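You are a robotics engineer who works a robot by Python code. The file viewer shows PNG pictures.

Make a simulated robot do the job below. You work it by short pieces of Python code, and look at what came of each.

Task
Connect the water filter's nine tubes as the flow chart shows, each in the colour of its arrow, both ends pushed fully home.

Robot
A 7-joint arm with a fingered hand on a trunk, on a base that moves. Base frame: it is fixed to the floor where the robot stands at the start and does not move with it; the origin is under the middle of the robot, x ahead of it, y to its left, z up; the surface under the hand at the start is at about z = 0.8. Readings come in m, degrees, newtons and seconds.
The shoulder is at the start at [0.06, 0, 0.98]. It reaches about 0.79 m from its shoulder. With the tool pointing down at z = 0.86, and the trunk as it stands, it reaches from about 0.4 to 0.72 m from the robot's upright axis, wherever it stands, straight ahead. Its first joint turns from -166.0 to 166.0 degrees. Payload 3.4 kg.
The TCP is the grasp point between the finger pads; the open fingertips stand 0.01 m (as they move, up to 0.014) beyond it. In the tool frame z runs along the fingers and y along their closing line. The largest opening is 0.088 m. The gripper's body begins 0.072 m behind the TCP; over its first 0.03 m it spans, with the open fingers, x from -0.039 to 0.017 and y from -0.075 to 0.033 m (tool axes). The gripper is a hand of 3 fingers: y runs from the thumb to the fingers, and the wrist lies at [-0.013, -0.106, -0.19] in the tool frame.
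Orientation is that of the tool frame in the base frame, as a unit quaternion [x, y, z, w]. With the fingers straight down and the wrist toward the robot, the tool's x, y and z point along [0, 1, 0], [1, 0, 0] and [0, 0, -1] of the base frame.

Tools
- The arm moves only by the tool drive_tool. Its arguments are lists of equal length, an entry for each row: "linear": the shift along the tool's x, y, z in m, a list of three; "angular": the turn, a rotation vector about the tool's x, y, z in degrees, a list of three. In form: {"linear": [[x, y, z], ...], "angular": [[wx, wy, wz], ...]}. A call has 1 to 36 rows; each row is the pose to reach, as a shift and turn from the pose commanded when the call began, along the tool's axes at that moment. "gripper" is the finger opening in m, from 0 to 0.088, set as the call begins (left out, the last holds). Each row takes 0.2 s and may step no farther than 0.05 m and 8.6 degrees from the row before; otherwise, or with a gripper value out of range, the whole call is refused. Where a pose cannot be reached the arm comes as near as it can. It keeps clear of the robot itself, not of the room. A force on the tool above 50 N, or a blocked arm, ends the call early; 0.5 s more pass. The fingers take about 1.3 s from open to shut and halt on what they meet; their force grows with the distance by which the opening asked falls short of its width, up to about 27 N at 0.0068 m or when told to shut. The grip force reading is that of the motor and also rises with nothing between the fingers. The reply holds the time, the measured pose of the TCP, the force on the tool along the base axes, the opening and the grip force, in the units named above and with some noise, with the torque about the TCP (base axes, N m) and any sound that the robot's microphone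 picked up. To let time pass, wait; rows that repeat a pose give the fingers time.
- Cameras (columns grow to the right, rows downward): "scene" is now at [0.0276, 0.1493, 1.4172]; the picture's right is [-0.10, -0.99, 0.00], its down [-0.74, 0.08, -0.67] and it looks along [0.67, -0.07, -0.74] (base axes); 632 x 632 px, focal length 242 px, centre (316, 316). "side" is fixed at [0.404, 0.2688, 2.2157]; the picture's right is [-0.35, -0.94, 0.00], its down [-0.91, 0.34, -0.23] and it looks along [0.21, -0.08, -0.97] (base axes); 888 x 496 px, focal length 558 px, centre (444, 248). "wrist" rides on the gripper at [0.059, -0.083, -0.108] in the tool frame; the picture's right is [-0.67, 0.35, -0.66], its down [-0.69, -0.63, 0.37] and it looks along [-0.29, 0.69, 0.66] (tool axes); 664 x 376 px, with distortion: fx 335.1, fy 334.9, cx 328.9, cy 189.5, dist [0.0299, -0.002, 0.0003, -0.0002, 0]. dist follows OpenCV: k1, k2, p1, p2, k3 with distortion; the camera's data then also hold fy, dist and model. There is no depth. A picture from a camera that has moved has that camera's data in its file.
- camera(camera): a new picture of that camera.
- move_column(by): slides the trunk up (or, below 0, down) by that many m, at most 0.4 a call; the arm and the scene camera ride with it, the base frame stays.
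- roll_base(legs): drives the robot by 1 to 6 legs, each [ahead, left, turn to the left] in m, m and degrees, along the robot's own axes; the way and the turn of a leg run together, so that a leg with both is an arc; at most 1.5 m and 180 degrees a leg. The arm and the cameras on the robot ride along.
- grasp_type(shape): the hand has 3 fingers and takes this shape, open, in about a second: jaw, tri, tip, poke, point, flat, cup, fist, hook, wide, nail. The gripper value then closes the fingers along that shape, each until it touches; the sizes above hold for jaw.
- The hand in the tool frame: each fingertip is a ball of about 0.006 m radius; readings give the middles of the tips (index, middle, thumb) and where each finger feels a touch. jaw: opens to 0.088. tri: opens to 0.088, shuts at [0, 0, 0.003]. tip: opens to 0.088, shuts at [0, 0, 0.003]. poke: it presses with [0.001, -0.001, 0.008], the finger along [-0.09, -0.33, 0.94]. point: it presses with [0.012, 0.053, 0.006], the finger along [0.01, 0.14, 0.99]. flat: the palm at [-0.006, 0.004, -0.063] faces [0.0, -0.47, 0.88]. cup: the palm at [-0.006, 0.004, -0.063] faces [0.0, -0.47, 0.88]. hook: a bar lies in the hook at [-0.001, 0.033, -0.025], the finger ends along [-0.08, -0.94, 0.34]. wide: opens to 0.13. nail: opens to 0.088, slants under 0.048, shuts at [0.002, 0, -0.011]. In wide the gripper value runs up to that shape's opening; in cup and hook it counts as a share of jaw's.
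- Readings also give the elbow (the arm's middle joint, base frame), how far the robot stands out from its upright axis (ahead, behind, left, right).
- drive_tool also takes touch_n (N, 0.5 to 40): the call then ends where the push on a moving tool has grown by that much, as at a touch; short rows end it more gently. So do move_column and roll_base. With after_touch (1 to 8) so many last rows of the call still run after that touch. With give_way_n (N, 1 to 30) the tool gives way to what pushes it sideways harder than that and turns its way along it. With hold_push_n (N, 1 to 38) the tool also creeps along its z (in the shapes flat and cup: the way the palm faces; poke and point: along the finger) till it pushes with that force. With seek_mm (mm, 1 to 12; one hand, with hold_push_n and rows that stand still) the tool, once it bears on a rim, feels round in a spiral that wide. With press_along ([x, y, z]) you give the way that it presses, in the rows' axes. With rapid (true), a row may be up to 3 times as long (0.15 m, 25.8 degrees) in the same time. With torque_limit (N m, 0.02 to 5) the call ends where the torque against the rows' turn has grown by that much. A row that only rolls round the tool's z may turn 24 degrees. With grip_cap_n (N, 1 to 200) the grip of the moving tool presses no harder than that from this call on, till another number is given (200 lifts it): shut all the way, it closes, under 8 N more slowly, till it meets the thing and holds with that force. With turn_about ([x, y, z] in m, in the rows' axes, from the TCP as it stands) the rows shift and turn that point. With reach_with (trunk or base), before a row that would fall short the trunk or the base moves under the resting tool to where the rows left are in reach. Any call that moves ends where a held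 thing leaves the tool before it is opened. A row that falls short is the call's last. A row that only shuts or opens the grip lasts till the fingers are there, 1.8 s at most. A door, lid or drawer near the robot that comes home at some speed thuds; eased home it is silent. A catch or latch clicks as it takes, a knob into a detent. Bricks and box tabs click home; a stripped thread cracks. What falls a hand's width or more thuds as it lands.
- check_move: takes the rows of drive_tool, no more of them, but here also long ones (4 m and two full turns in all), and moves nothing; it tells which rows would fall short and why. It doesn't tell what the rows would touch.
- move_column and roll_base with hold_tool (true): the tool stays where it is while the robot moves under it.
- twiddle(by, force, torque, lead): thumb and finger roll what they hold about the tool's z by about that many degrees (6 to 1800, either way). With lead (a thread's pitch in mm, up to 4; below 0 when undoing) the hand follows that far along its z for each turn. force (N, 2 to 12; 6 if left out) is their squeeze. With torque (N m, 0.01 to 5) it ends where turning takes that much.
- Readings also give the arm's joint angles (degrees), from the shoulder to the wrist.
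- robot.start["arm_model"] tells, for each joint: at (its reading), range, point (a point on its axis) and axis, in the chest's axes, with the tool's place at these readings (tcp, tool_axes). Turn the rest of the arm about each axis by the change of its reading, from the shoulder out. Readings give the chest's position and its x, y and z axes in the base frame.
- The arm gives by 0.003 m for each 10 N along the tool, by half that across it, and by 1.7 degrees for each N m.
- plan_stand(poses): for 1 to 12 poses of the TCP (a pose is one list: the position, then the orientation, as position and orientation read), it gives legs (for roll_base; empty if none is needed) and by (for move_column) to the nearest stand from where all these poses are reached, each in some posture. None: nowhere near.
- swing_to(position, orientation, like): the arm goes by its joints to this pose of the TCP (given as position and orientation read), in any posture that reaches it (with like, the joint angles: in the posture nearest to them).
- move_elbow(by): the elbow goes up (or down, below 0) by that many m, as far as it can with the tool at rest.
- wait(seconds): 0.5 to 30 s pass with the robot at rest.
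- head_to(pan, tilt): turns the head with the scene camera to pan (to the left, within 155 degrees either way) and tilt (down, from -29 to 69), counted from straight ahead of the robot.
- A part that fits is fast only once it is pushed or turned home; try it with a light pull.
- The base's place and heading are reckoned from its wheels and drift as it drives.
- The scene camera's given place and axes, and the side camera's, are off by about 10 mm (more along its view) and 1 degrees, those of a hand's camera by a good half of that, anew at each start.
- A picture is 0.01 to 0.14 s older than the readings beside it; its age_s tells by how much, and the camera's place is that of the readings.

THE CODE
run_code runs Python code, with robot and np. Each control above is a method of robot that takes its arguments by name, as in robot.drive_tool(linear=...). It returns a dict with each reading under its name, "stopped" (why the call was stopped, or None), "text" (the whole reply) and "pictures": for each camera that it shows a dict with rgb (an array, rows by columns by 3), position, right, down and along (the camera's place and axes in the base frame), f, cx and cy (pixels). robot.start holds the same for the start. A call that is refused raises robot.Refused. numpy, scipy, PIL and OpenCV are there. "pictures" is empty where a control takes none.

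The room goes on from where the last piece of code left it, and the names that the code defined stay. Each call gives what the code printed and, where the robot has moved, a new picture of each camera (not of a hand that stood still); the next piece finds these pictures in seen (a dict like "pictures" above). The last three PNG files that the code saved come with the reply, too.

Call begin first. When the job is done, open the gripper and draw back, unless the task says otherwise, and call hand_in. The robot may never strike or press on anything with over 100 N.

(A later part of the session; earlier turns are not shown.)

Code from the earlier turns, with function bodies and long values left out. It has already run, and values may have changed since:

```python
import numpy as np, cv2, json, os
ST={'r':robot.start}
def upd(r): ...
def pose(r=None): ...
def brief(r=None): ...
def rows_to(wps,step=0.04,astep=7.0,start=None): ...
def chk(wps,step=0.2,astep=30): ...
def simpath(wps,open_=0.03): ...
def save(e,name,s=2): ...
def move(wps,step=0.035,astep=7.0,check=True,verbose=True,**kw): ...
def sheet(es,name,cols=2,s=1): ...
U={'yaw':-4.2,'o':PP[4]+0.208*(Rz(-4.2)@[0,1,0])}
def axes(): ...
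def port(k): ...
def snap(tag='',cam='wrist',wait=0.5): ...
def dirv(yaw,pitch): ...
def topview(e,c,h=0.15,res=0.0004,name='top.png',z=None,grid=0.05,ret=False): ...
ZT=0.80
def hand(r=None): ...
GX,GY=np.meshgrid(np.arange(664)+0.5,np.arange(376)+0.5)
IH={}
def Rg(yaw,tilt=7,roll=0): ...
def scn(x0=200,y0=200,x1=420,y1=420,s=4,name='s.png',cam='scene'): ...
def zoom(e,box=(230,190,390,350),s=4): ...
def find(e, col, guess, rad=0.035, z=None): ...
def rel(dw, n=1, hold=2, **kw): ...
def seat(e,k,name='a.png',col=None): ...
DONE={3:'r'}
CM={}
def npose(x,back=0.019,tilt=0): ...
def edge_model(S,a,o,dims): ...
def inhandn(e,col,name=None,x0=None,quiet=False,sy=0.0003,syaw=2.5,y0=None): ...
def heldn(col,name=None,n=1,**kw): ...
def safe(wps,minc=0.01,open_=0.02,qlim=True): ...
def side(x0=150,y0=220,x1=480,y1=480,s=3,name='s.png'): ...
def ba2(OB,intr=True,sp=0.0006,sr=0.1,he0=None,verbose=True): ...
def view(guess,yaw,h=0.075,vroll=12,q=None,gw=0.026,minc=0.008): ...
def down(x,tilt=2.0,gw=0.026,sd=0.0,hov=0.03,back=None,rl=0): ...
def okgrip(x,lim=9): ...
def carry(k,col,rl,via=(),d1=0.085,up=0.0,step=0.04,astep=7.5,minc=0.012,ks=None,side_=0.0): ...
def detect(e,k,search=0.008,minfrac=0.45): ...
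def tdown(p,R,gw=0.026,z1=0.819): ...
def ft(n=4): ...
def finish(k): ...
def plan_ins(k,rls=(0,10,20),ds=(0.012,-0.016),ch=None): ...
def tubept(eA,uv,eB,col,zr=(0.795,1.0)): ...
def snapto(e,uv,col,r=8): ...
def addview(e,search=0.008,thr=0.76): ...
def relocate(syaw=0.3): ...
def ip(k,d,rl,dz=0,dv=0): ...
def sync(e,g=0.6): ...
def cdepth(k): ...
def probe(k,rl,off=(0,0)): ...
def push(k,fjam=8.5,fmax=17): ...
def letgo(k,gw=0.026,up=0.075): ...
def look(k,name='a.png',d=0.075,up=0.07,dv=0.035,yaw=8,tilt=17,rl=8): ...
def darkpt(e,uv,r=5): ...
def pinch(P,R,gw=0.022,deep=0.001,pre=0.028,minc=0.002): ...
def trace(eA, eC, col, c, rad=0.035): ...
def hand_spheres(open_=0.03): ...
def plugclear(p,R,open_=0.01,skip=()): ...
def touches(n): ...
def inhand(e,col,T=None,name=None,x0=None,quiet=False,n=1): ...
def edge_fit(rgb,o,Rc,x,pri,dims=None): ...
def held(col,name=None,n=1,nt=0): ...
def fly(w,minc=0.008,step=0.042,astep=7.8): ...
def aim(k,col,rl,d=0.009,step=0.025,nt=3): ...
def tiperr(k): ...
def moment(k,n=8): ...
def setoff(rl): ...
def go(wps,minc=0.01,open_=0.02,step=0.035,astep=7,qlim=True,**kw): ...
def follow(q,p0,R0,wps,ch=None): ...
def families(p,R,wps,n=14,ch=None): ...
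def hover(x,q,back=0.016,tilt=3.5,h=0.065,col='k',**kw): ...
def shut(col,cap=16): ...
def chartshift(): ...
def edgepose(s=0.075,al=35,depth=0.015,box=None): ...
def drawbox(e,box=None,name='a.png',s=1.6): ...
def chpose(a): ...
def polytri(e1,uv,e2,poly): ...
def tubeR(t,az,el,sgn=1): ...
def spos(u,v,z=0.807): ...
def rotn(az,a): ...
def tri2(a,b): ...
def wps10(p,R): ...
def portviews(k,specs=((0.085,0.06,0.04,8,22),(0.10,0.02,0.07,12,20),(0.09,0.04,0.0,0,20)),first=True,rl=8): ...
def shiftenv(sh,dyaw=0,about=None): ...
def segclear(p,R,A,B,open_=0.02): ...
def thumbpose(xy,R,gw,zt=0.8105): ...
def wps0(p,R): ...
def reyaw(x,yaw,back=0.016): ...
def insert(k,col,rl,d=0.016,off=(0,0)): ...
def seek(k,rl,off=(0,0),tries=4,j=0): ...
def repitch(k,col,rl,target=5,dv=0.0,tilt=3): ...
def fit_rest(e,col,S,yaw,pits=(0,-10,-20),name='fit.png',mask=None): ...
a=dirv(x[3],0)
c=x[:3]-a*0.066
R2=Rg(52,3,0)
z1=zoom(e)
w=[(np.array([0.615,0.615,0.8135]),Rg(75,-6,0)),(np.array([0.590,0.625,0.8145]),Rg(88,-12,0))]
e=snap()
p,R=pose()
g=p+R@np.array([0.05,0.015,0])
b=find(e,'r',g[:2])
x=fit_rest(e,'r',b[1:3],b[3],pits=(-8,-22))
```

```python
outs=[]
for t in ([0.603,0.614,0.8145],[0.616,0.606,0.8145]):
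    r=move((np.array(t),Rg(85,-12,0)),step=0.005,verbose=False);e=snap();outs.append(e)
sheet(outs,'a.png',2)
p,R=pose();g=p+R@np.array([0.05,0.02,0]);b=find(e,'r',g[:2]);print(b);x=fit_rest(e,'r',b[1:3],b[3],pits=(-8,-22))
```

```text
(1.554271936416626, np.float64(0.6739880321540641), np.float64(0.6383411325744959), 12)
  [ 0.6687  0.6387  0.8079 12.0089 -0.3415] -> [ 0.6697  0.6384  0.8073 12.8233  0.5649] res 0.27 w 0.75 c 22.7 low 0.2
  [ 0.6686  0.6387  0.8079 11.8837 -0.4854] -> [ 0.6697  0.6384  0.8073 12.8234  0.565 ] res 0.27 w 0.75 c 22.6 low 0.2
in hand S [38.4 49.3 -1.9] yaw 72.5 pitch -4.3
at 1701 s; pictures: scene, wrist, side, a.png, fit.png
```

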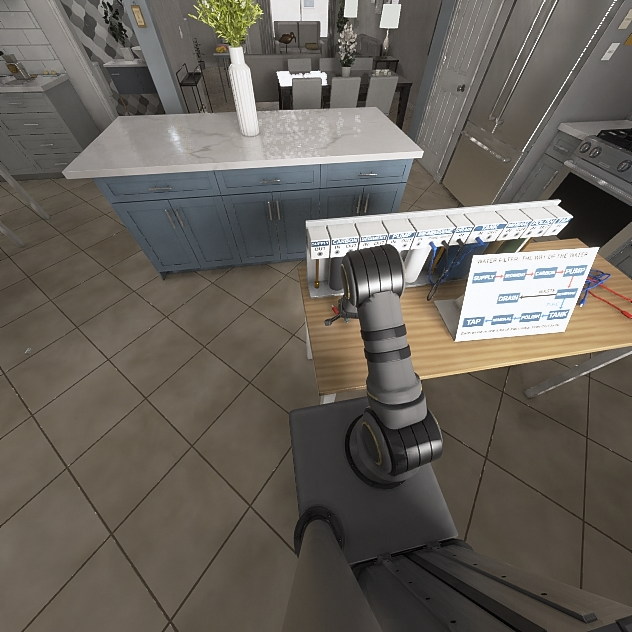

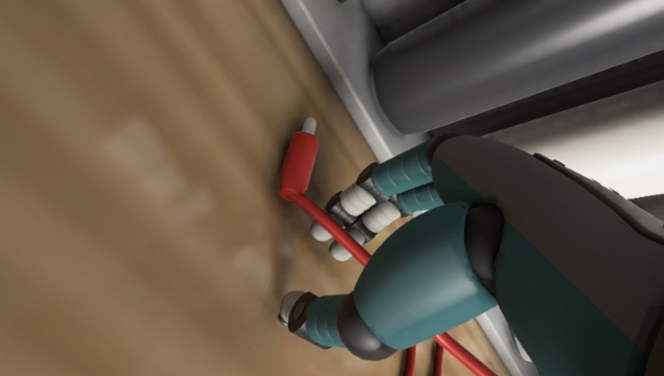

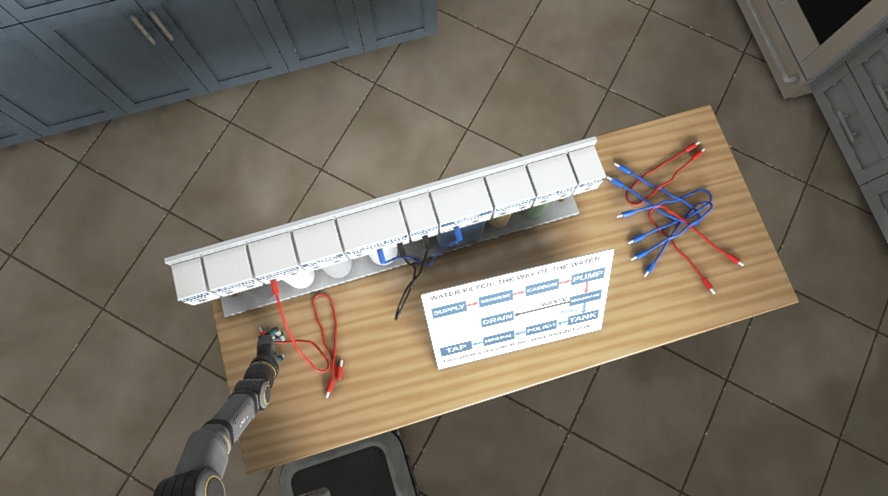

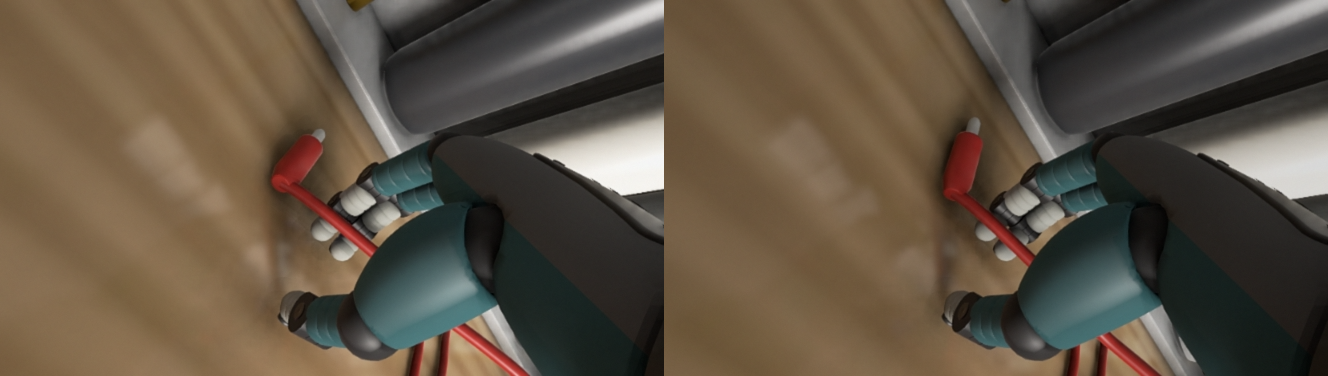

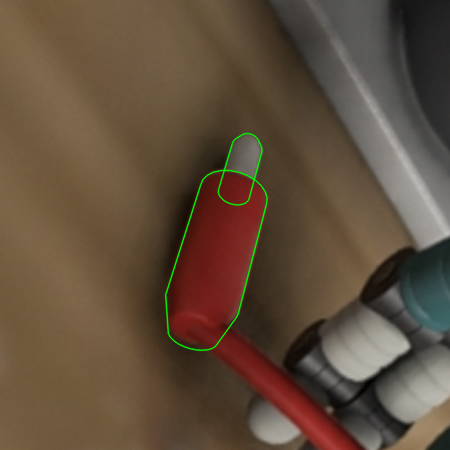

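```python
p,R=pose()
rel(np.array([0.007,0,0]),3,1);e=snap(wait=1.0);x1=fit_rest(e,'r',x[:2],x[3],pits=(-3,));save(e,'a.png',2)
```

```text
[ 0.6726  0.631   0.8084 13.2892  0.0027] -> [ 0.6742  0.6304  0.8074 13.2357  0.792 ] res 0.28 w 0.76 c 27.1 low 0.2
in hand S [31.1 46.7  0.1] yaw 72.1 pitch -4.6
at 1703 s; pictures: scene, wrist, side, fit.png, a.png
```

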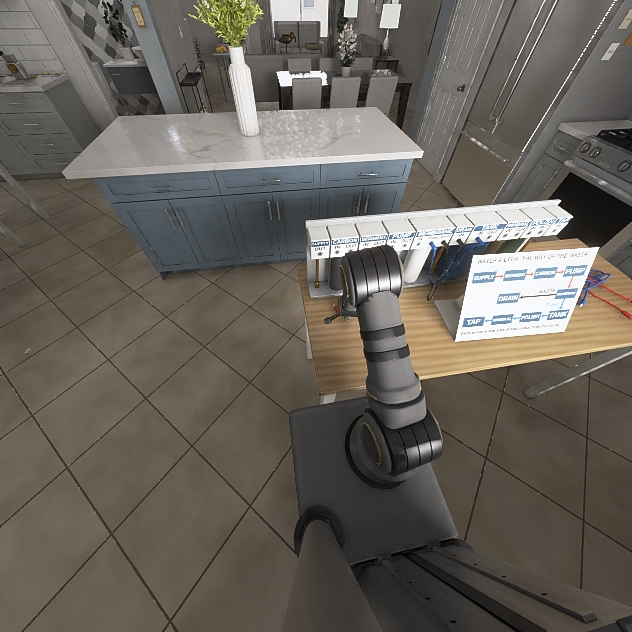

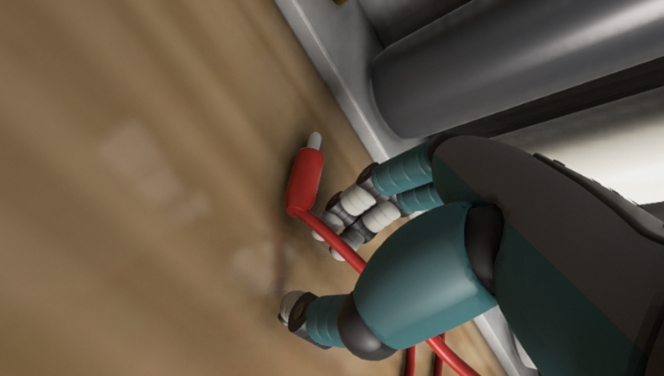

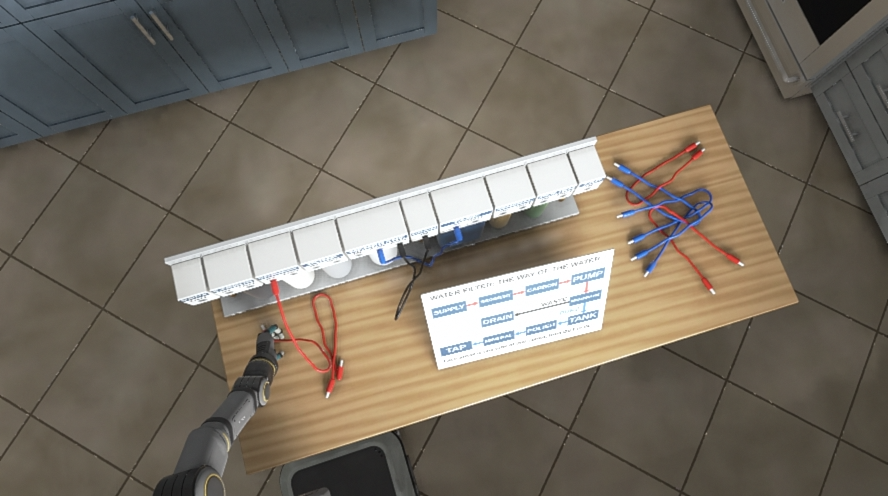

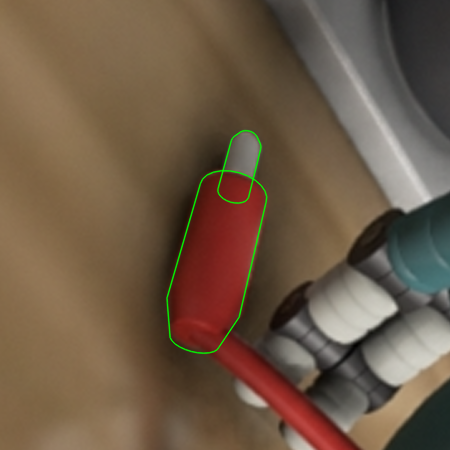

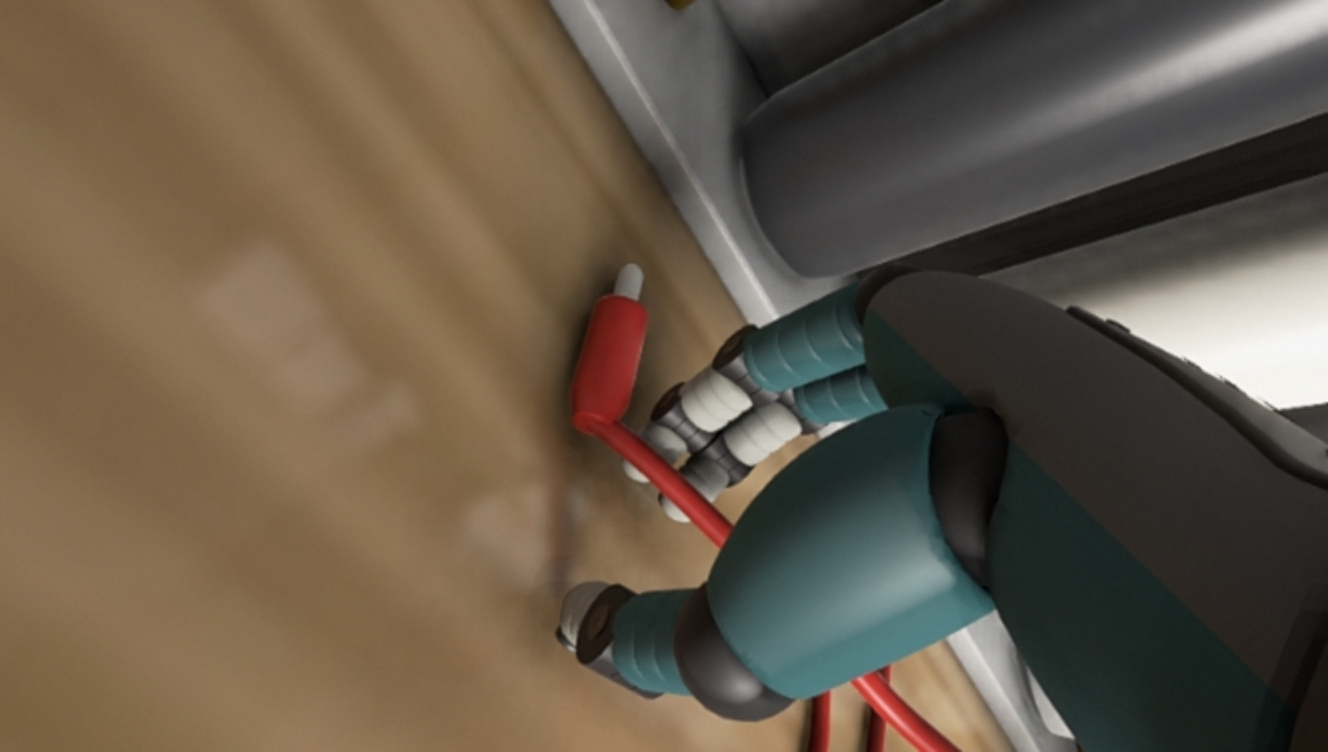

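```python
def midpose(m,R,z=0.8082):
    t=R@np.array(ST['r']['fingertips'][1]);return np.r_[m[0]-t[0],m[1]-t[1],z-t[2]],R
w=[midpose((0.641,0.601),Rg(70,-6,0),0.8105),midpose((0.638,0.608),Rg(50,0,0),0.809),midpose((0.635,0.614),Rg(25,3.5,0),0.8085)]
print([a[0].round(4) for a in w],simpath(w,0.026),chk(w)[:100])
r=move(w[:2],step=0.005,astep=5);e1=snap();
r=move(w[2:],step=0.005,astep=5);e=snap();hand();sheet([e1,e],'a.png',2)
p,R=pose();g=p+R@np.array([0.016,0.003,0]);x=fit_rest(e,'r',g[:2],25,pits=(-3,-15),mask=GX<352)
```

```text
[array([0.6248, 0.6162, 0.8126]), array([0.6278, 0.6276, 0.812 ]), array([0.6339, 0.636 , 0.812 ])] ({'table': 0.0065, 'unit': 0.0632, 'chart': 0.3401}, 0.0001, array([-60.,  81., -65., 101.,  62.,  31.,  42.]), 33.7) every row is in reach
fingertips at the last pose, as now bent (base frame): [[0.646, 0.62, 0.81], [
t 1705.4 p [0.6274 0.6286 0.8121] x [ 0.641  0.768 -0.006] z [-0.001 -0.007 -1.   ] F [0.0, 0.8, 0.4] w 0.028 gf 0.1 q [-39.3, 54.7, -39.9, 110.1, 57.6, 0.9, 0.0] stop None
t 1707.6 p [0.6352 0.6341 0.8108] x [0.906 0.417 0.068] z [ 0.061  0.03  -0.998] F [0.1, 0.7, -0.6] w 0.028 gf 0.2 q [-58.6, 79.4, -64.1, 101.4, 60.3, 29.2, 42.6] stop None
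w 0.028 gf 0.1 tips [[0.0053, 0.0193, 0.0034], [-0.0085, 0.0204, 0.003], [-0.0001, -0.0199, 0.0018]] touch None stop None snd []
  [ 0.6713  0.6463  0.8056 42.0209  7.8252] -> [ 0.6706  0.6481  0.8079 37.4332  2.3276] res 0.14 w 0.23 c 38.1 low -0.0
  [ 0.6655  0.6464  0.8057 55.8492 16.607 ] -> [ 0.6646  0.6528  0.815  59.511  18.5084] res 0.17 w 0.25 c 37.7 low -0.0
in hand S [35.1 -4.5 -1.5] yaw -34.1 pitch -15.3
at 1708 s; pictures: scene, wrist, side, a.png, fit.png
```

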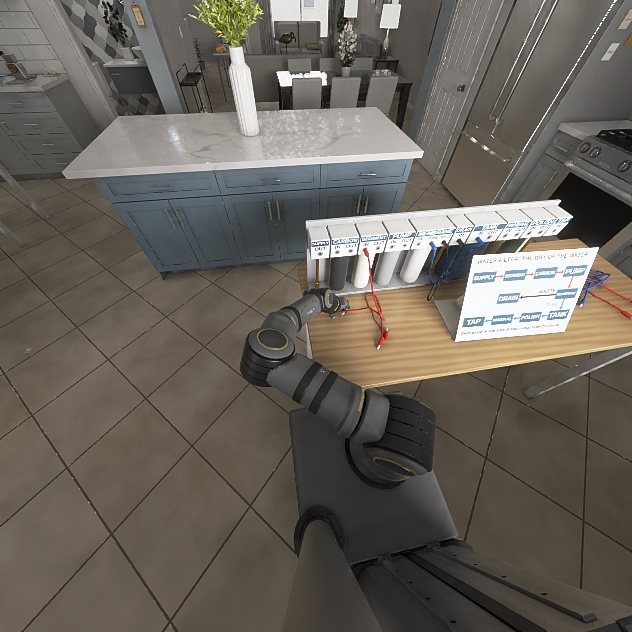

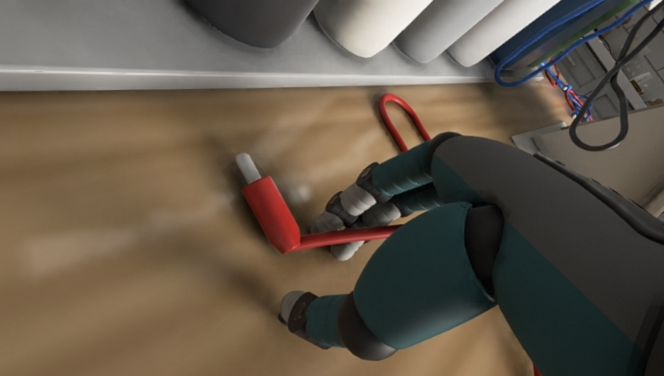

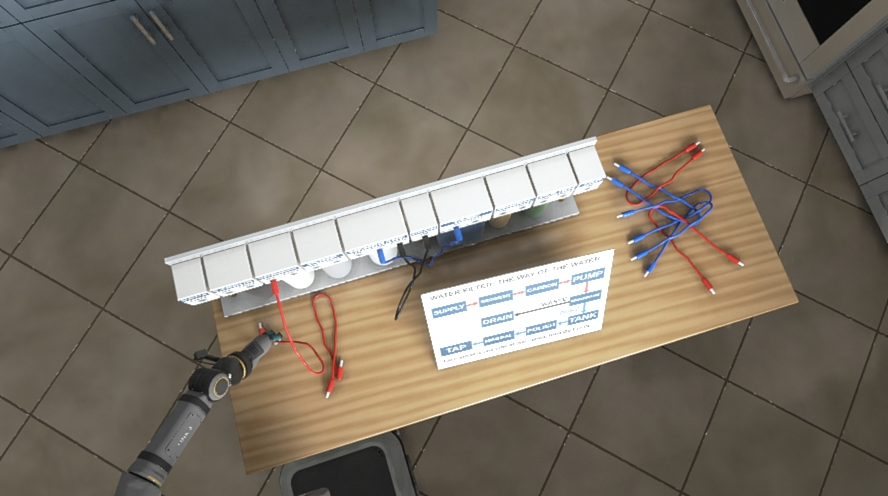

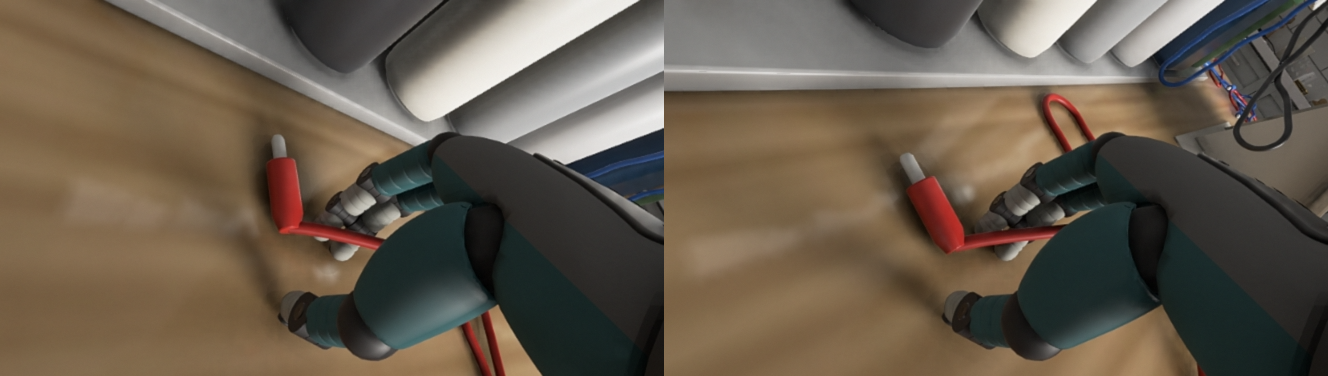

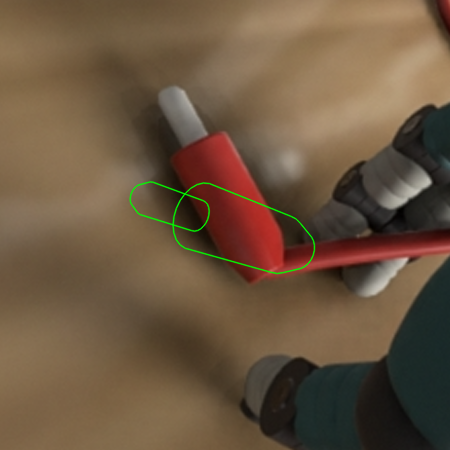

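```python
def fitnear(e,col,rad=0.03,at=(0.025,0.003,0),pits=(-3,),mask=None,name='fit.png'):
    p,R=e['tp'];g=p+R@np.array(at);b=find(e,col,g[:2],rad=rad);return fit_rest(e,col,b[1:3],b[3],pits=pits,mask=mask,name=name)
x=fitnear(e,'r',at=(0.04,0.003,0),name=None)
p,R=pose();R2=Rg(18,3.5,0);outs=[]
move((np.array([0.595,0.632,0.8118]),R2),step=0.008,verbose=False);e=snap();outs.append(e)
for dx in (0.008,0.016):
    move((np.array([0.595+dx,0.632,0.8118]),R2),step=0.008,verbose=False);e=snap();outs.append(e)
x=fitnear(e,'r',at=(0.03,0.003,0));sheet(outs,'a.png',2);hand()
```

```text
[ 0.6792  0.6396  0.8091 -0.8343 -1.3284] -> [ 0.6798  0.6383  0.8073 -1.433   0.4961] res 0.33 w 0.91 c 23.4 low 0.3
in hand S [42.3 15.1  6.8] yaw 26.2 pitch 3.0
  [0.6376 0.6367 0.8088 5.201  0.5997] -> [0.6375 0.636  0.8076 5.0909 1.0147] res 0.25 w 0.90 c 18.1 low 0.3
in hand S [26.3  4.7  5.4] yaw 13.0 pitch 2.2
w 0.028 gf 0.0 tips [[0.0053, 0.0193, 0.0034], [-0.0085, 0.0204, 0.003], [-0.0001, -0.0199, 0.0018]] touch None stop None snd []
at 1714 s; pictures: scene, wrist, side, fit.png, a.png
```

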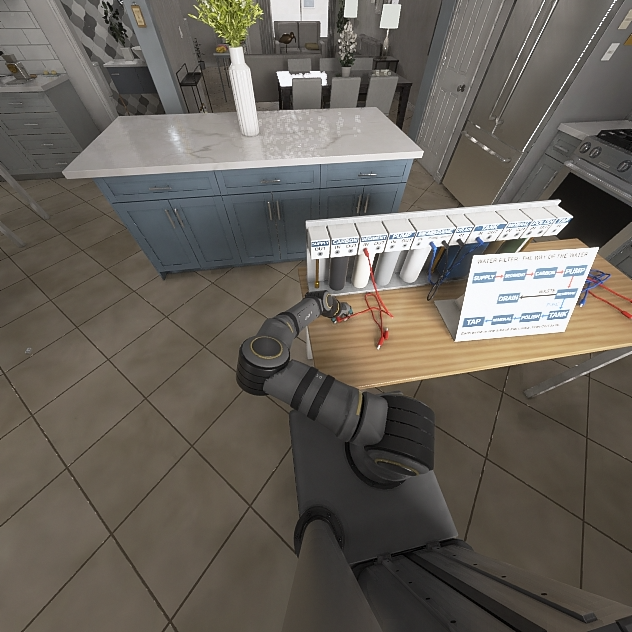

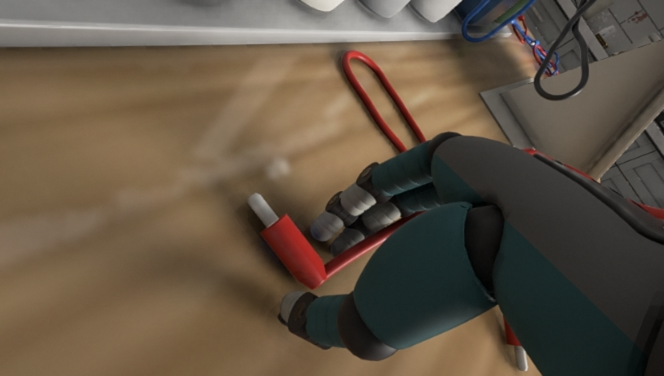

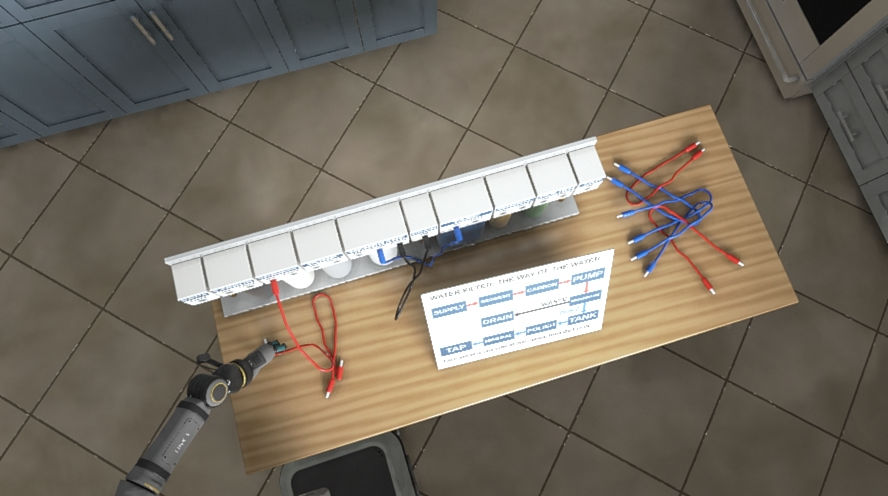

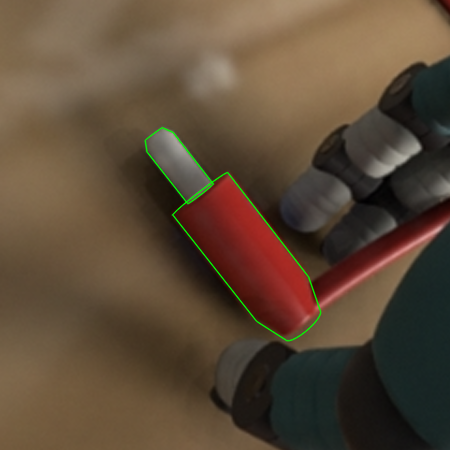

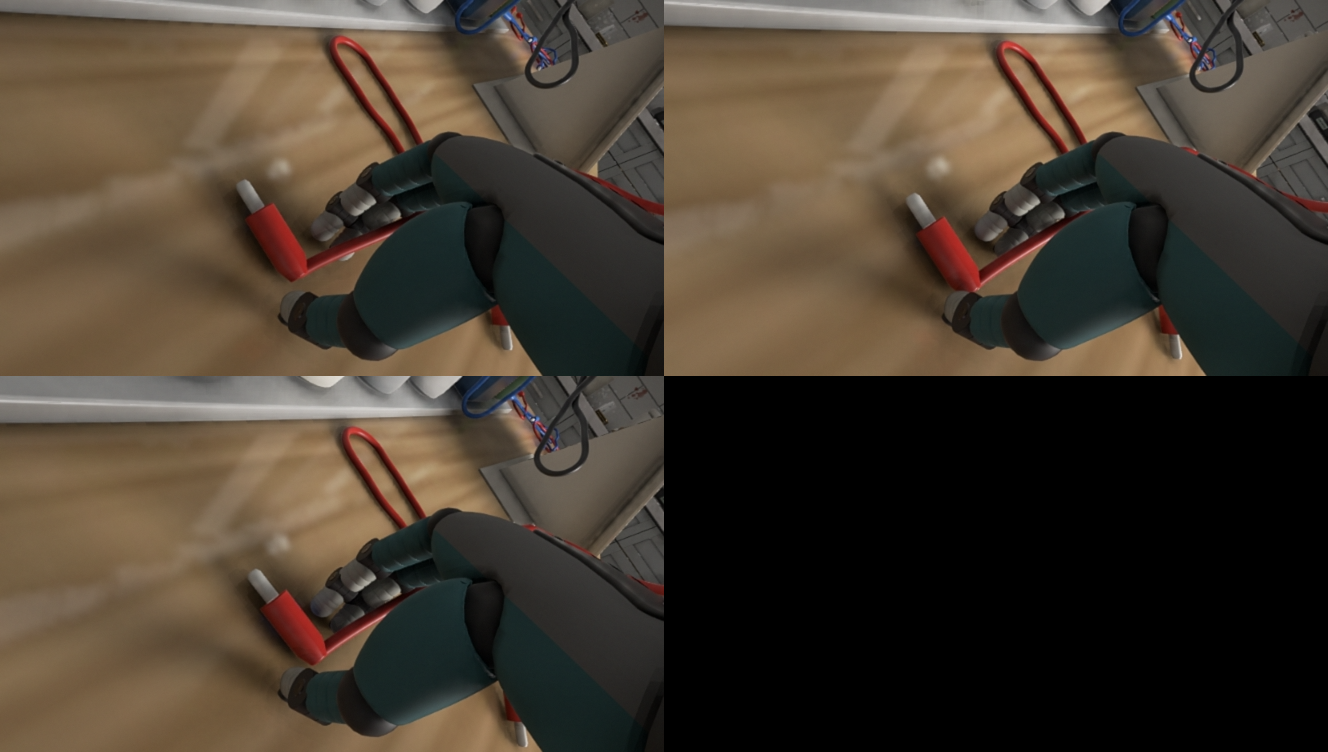

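```python
R2=Rg(8,3.5,0);print(chk([(np.array([0.621,0.634,0.8108]),R2)])[:100])
move((np.array([0.620,0.633,0.8108]),R2),step=0.005,verbose=True);e=snap();hand()
x=fitnear(e,'r',at=(0.02,0.003,0),mask=GX<352)
```

```text
every row is in reach
fingertips at the last pose, as now bent (base frame): [[0.629, 0.615, 0.808],
t 1714.5 p [0.6203 0.6333 0.8107] x [0.988 0.139 0.07 ] z [ 0.069  0.013 -0.998] F [0.1, -0.3, -0.7] w 0.028 gf 0.0 q [-61.1, 88.3, -70.0, 96.8, 57.9, 44.5, 64.1] stop None
w 0.028 gf 0.1 tips [[0.0053, 0.0193, 0.0034], [-0.0085, 0.0204, 0.003], [-0.0001, -0.0199, 0.0018]] touch None stop None snd []
  [0.6406 0.6352 0.8097 7.0729 2.2725] -> [0.6404 0.6346 0.8087 7.4537 3.1345] res 0.28 w 0.87 c 20.8 low 0.4
in hand S [19.5  1.3  3.9] yaw 0.6 pitch 0.9
at 1715 s; pictures: scene, wrist, side, fit.png
```

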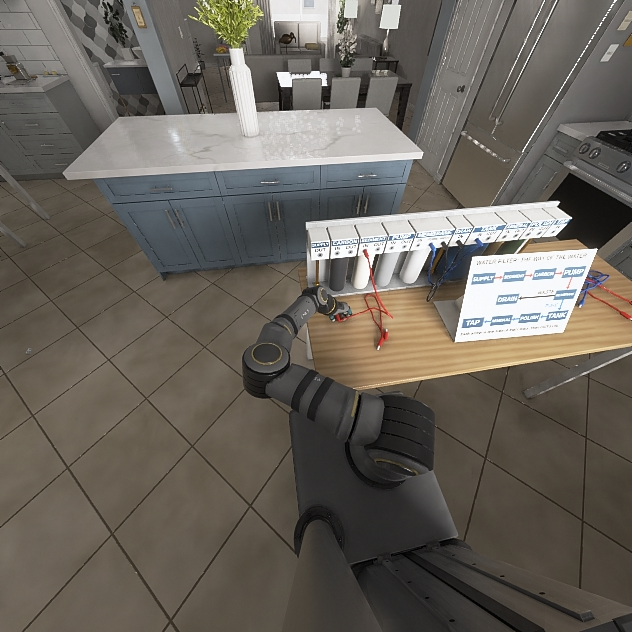

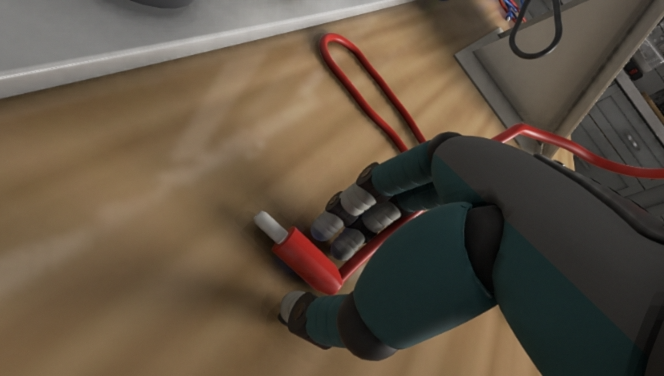

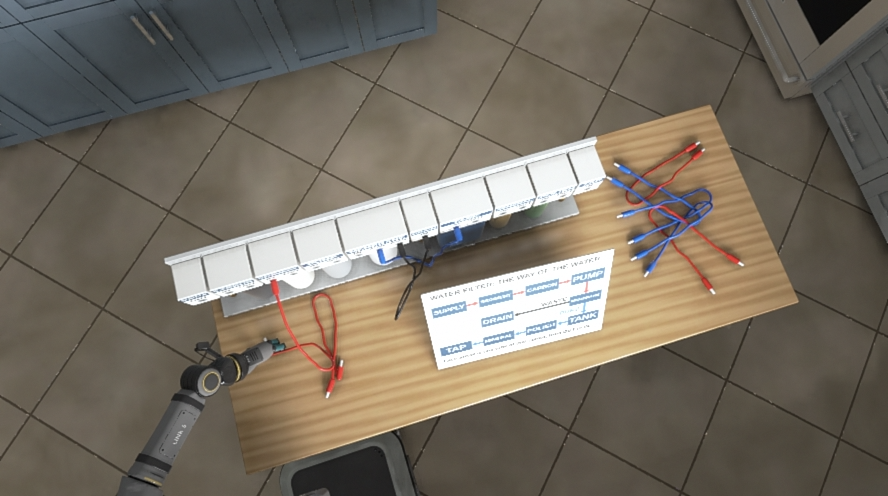

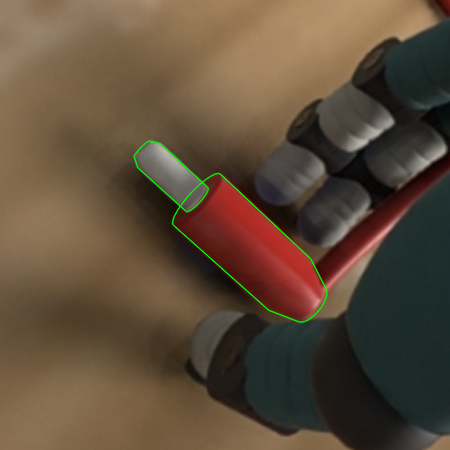

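```python
R2=Rg(7,4.5,0);p2=np.array([0.6255,0.6330,0.8112])
move((p2,R2),step=0.005,verbose=False)
lin,ang=rows_to([(np.r_[p2[:2],ZT+0.004],R2)],0.0015,4);upd(robot.drive_tool(linear=lin,angular=ang,touch_n=2.5));brief()
rel([0,0,0.0005],1,0)
xi=shut('r');hand();print(okgrip(xi))
```

```text
t 1717.4 p [0.6258 0.6341 0.8105] x [0.99  0.12  0.078] z [ 0.078  0.005 -0.997] F [-0.1, -0.1, 3.0] w 0.029 gf 0.1 q [-60.5, 89.2, -70.4, 95.1, 57.3, 45.4, 66.4] stop stopped in row 4: the force on the tool changed by as much as was asked; the commanded pose now lies on the row's line, as far along as the tool got
  ih tip [34.7 -1.5  4.8] yaw 1.1 pitch 3.0 z0 3.0 Sx 19.7 ty 3.1 y0 -2.1 zt 3.0 res 0.20 w 0.86
w 0.0083 gf 16.0 tips [[0.0053, 0.0071, 0.0028], [-0.0094, 0.0087, 0.004], [-0.0003, -0.0131, 0.0016]] touch [[0.0055, 0.0052, 0.0035], [-0.0086, 0.0044, 0.0018], [0.0004, -0.0094, 0.0038]] stop None snd []
True
at 1722 s; pictures: scene, wrist, side, ih.png
```

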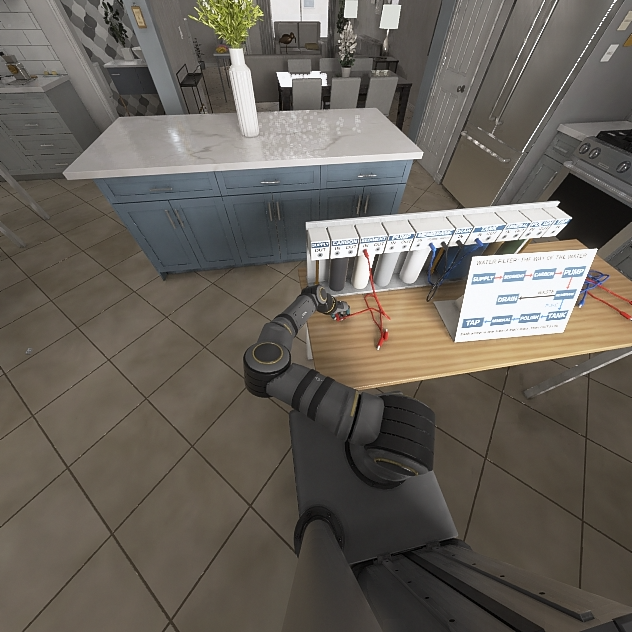

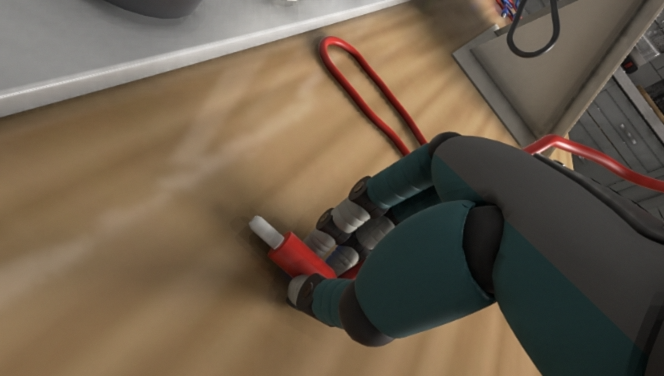

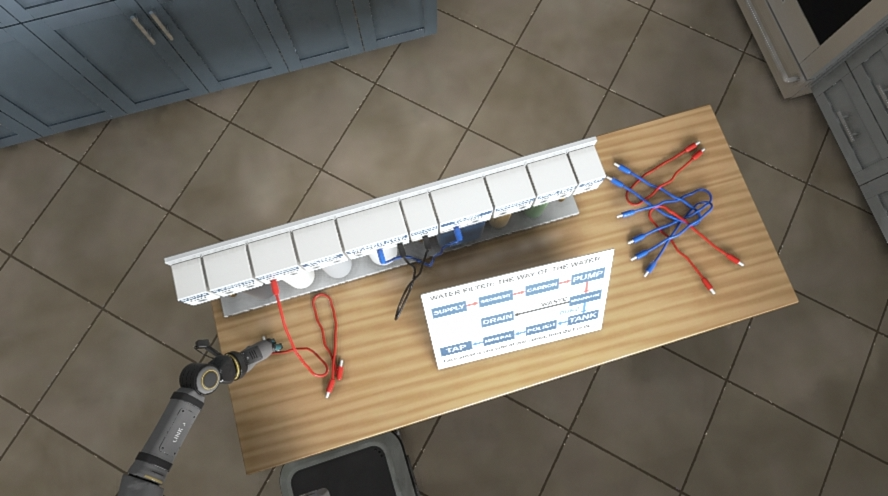

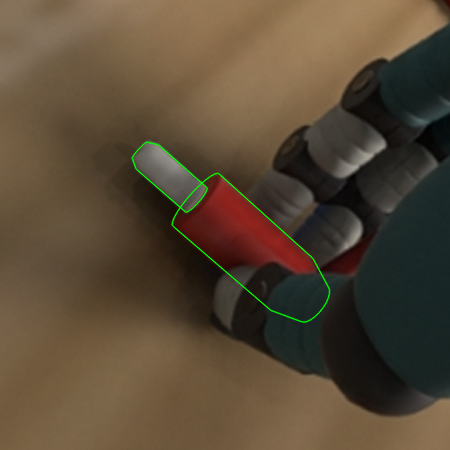

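```python
p,R=pose();setoff(12)
fly([(p+[-0.003,0,0.03],R),(np.array([0.62,0.655,0.93]),Rg(5,4,6)),ip(0,0.06,12,-0.02),ip(0,0.02,12)],step=0.03)
xi,e=held('r','ih.png',1,1);CM['c']=e['tp']
if xi is not None and IH['w']>0.6:
    r_=insert(0,'r',12,d=0.016,off=(0,0));print(r_)
```

```text
({'table': 0.02, 'unit': 0.0413, 'chart': 0.3573}, 0.0, array([-48.,  70., -86.,  67.,  47.,  83.,  72.]), 30.6)
  ih tip [33.9 -2.1  9.3] yaw 0.4 pitch 9.8 z0 3.5 Sx 19.1 ty 4.5 y0 -2.3 zt 3.1 res 0.16 w 0.87
  ih tip [33.9 -2.   9.6] yaw 0.2 pitch 9.8 z0 3.7 Sx 19.1 ty 4.5 y0 -2.1 zt 3.3 res 0.15 w 0.85
  sync [ 0.9 -0.2  1.1]
  clear at home {'table': 0.2185, 'unit': 0.0075, 'chart': 0.4021} every row is in reach
felt tip [ 4.3 -0.2  1.6] F [-0.2 -0.1 -0.4] gf 16.4 heard None tx [5.3, -8.2, 0.4] 
 on tip [4.6 0.  1.4] F [-3.4 -0.7 -0. ] gf 16.1 heard None tx [5.3, -8.0, -0.4] 
  depth 5.3 F -3.4
  try 0 off [0. 0.] err [ 0.3 -0.7] depth 3.9 / 4.2 F 2.6
True [0. 0.]
 tip [4.9 2.1 1.3] F [-4.6 -1.  -0.2] gf 16.2 heard None tx [5.7, -8.2, -0.6] 
 tip [ 7.5 -0.2  1.6] F [-3.7 -0.9 -0.2] gf 16.0 heard None tx [5.6, -8.0, -0.9] 
 tip [9.1 0.2 1.7] F [-3.3 -0.9 -0.5] gf 16.0 heard None tx [3.6, -9.0, -1.0] 
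 tip [9.  0.7 1.8] F [-7.  -0.6 -0.8] gf 15.9 heard None tx [3.6, -9.4, -0.8] 
 tip [10.5 -0.9  2. ] F [-7.9 -0.6 -0.3] gf 15.8 heard None tx [3.5, -8.7, -0.8] 
 tip [11.9 -1.5  2. ] F [-11.7   0.   -0.9] gf 16.1 heard None tx [4.1, -8.6, -2.0] 
 tip [12.4 -1.5  2. ] F [-13.5  -0.3  -0.1] gf 16.5 heard None tx [3.8, -9.3, -2.4] 
 tip [12.4 -2.   1. ] F [-12.9   0.1   0.8] gf 15.7 heard None tx [3.1, -10.2, -4.1] 
 tip [13.7 -2.5  3.3] F [-13.9   0.    0. ] gf 16.1 heard None tx [4.1, -9.8, -3.9] 
 tip [16.  -1.3  2.6] F [-16.3   0.2  -0.3] gf 16.1 heard None tx [4.3, -10.4, -5.4] 
 tip [19.  -1.6  2.4] F [-12.3  -0.1   0.4] gf 16.2 heard snap tx [4.2, -9.3, -2.5] 
snap
more tip [19.4 -1.7  2.5] F [-11.    0.4  -0.1] gf 16.3 heard None tx [4.1, -9.0, -3.3] 
pull tip [16.4 -2.3  2.7] F [3.5 1.6 0.4] gf 15.8 heard None tx [4.8, -8.0, -1.5] 
done
at 1754 s; pictures: scene, wrist, side, ih.png
```

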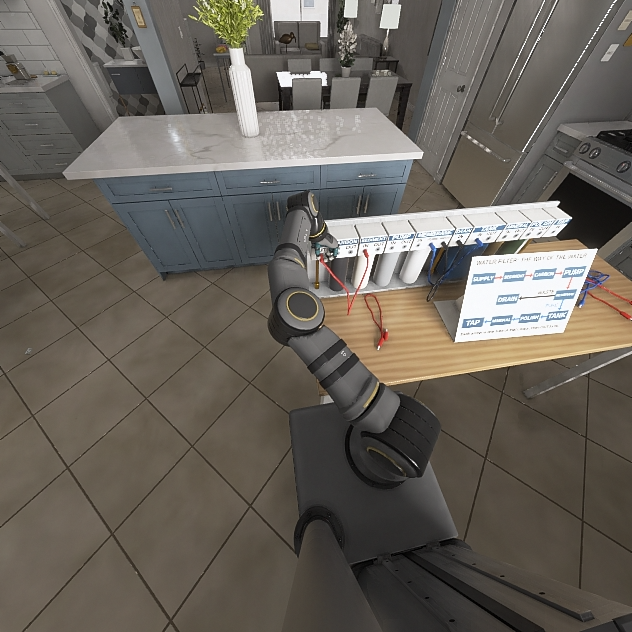

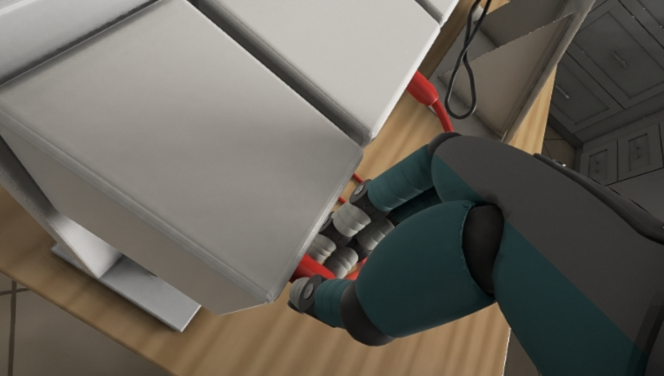

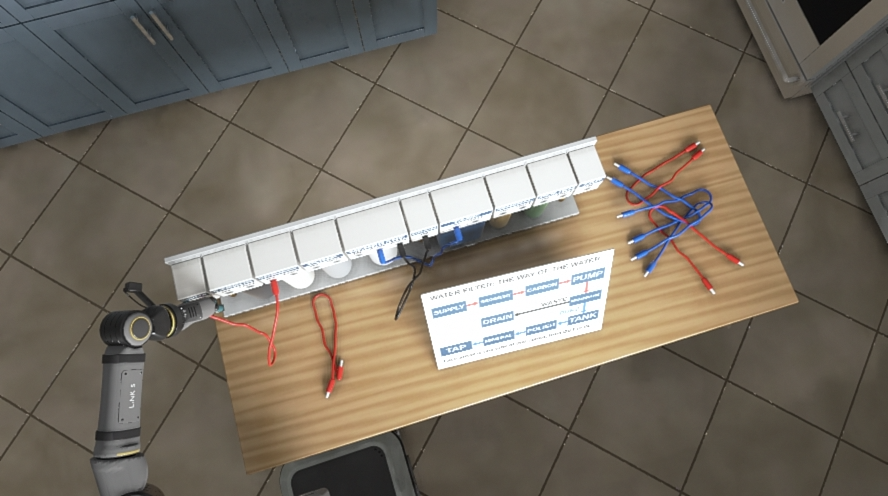

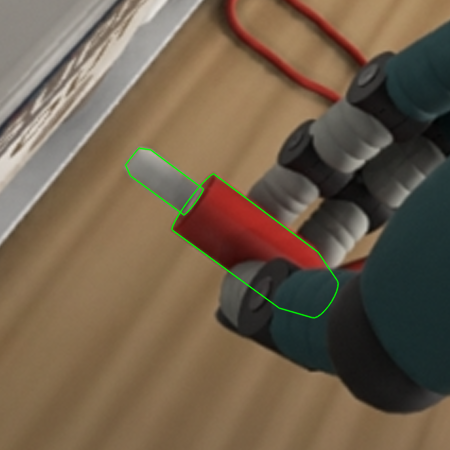

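```python
letgo(0);print(DONE)
N,V,Z=axes();go((port(0)-N*0.085+Z*0.07+V*0.02,Rg(U['yaw']+8,17,8)),minc=0.006,qlim=False);e=snap('insp',wait=0.8);seat(e,0,'a.png');print(addview(e))
es=scn(280,200,460,380,5,'s.png')
```

```text
{3: 'r', 8: 'b', 11: 'b', 9: 'k', 10: 'k', 0: 'r'}
[1, 2]
at 1760 s; pictures: scene, wrist, side, a.png, s.png
```

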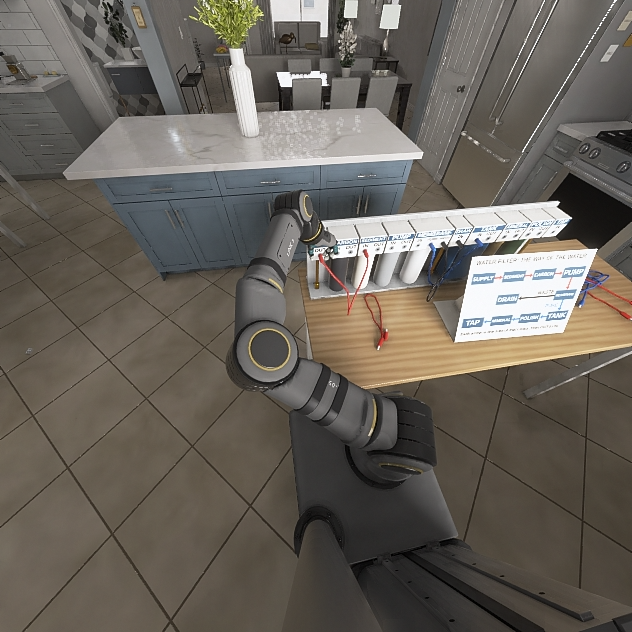

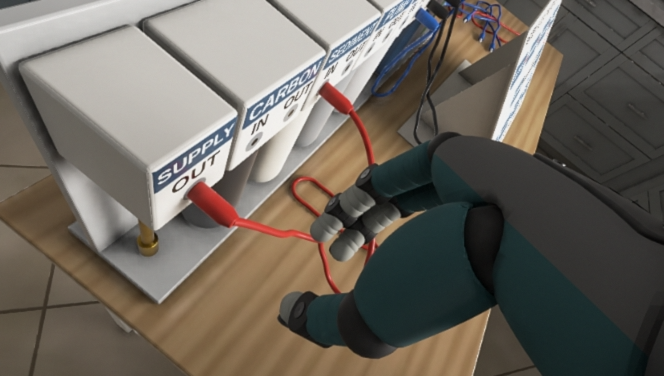

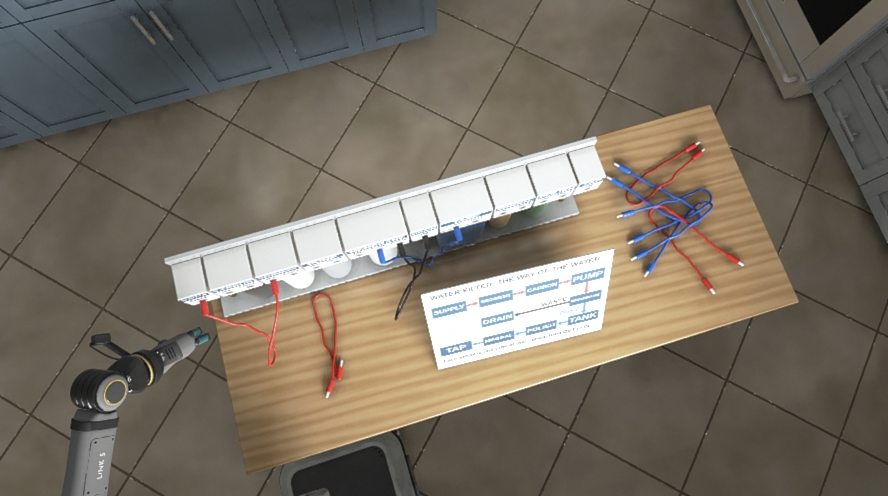

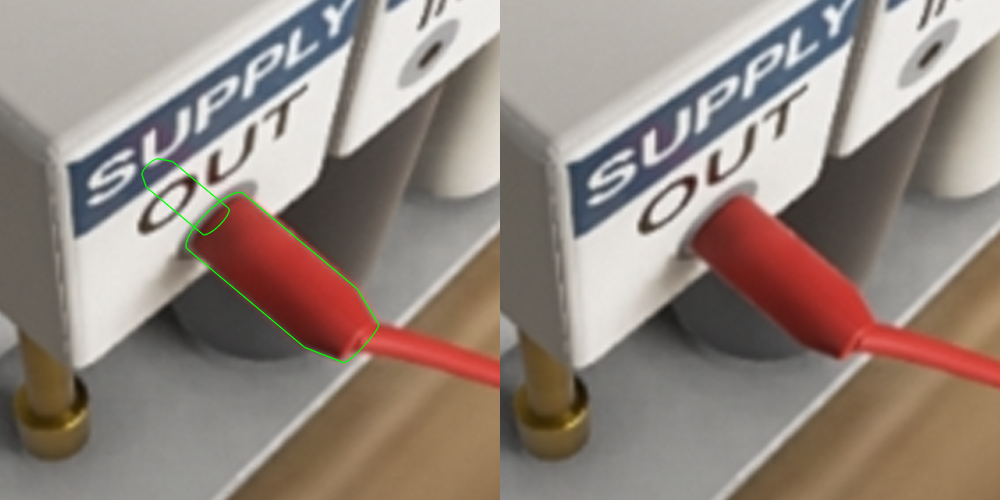

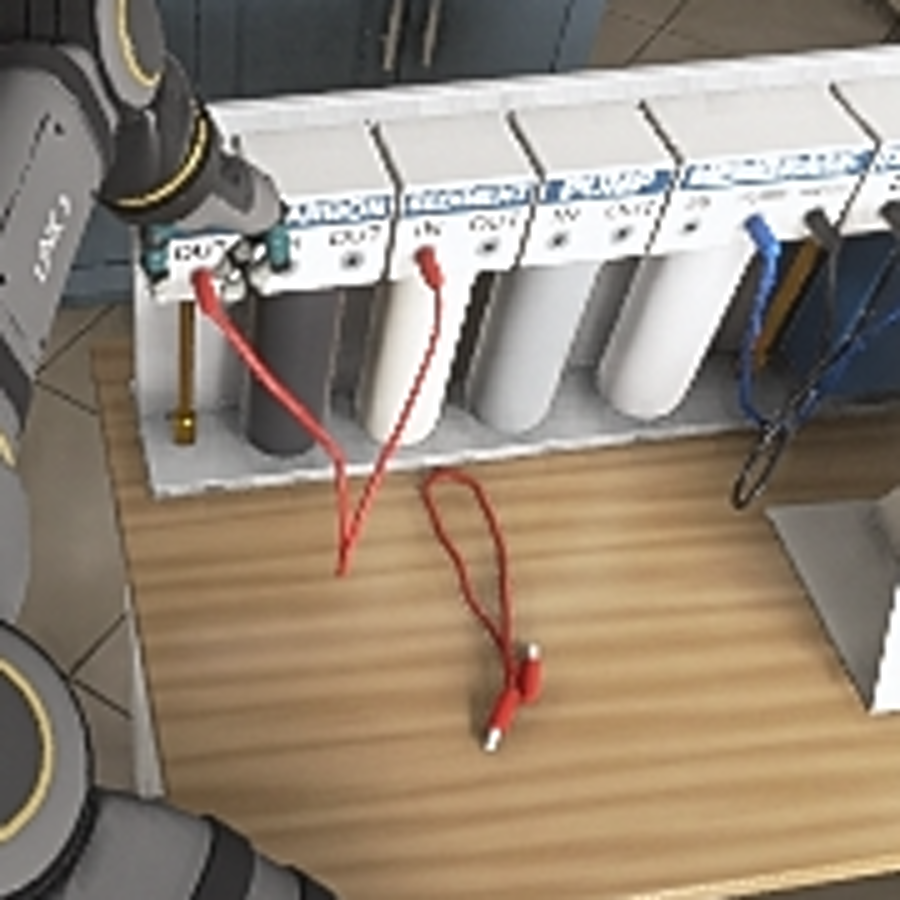

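```python
e_a=e
w=[(np.array([0.56,0.66,1.08]),Rg(10,10,0)),(np.array([0.47,0.52,1.02]),Rg(10,5,0)),(np.array([0.455,0.50,0.93]),Rg(10,5,0))]
print(simpath(w,0.026));go(w,qlim=False);e=snap();brief();topview(e,[0.56,0.50],0.16,0.0004)
```

```text
({'table': 0.1242, 'unit': 0.0893, 'chart': 0.2156}, 0.0, array([-64.,  42., -84., 142.,  43.,  14.,  29.]), 4.6)
t 1763.9 p [0.4564 0.5033 0.9301] x [0.982 0.171 0.084] z [ 0.083  0.013 -0.996] F [0.5, 0.3, 0.7] w 0.0259 gf 0.1 q [-64.4, 43.1, -83.6, 141.8, 42.5, 15.3, 31.1] stop None
at 1764 s; pictures: scene, wrist, side, top.png
```

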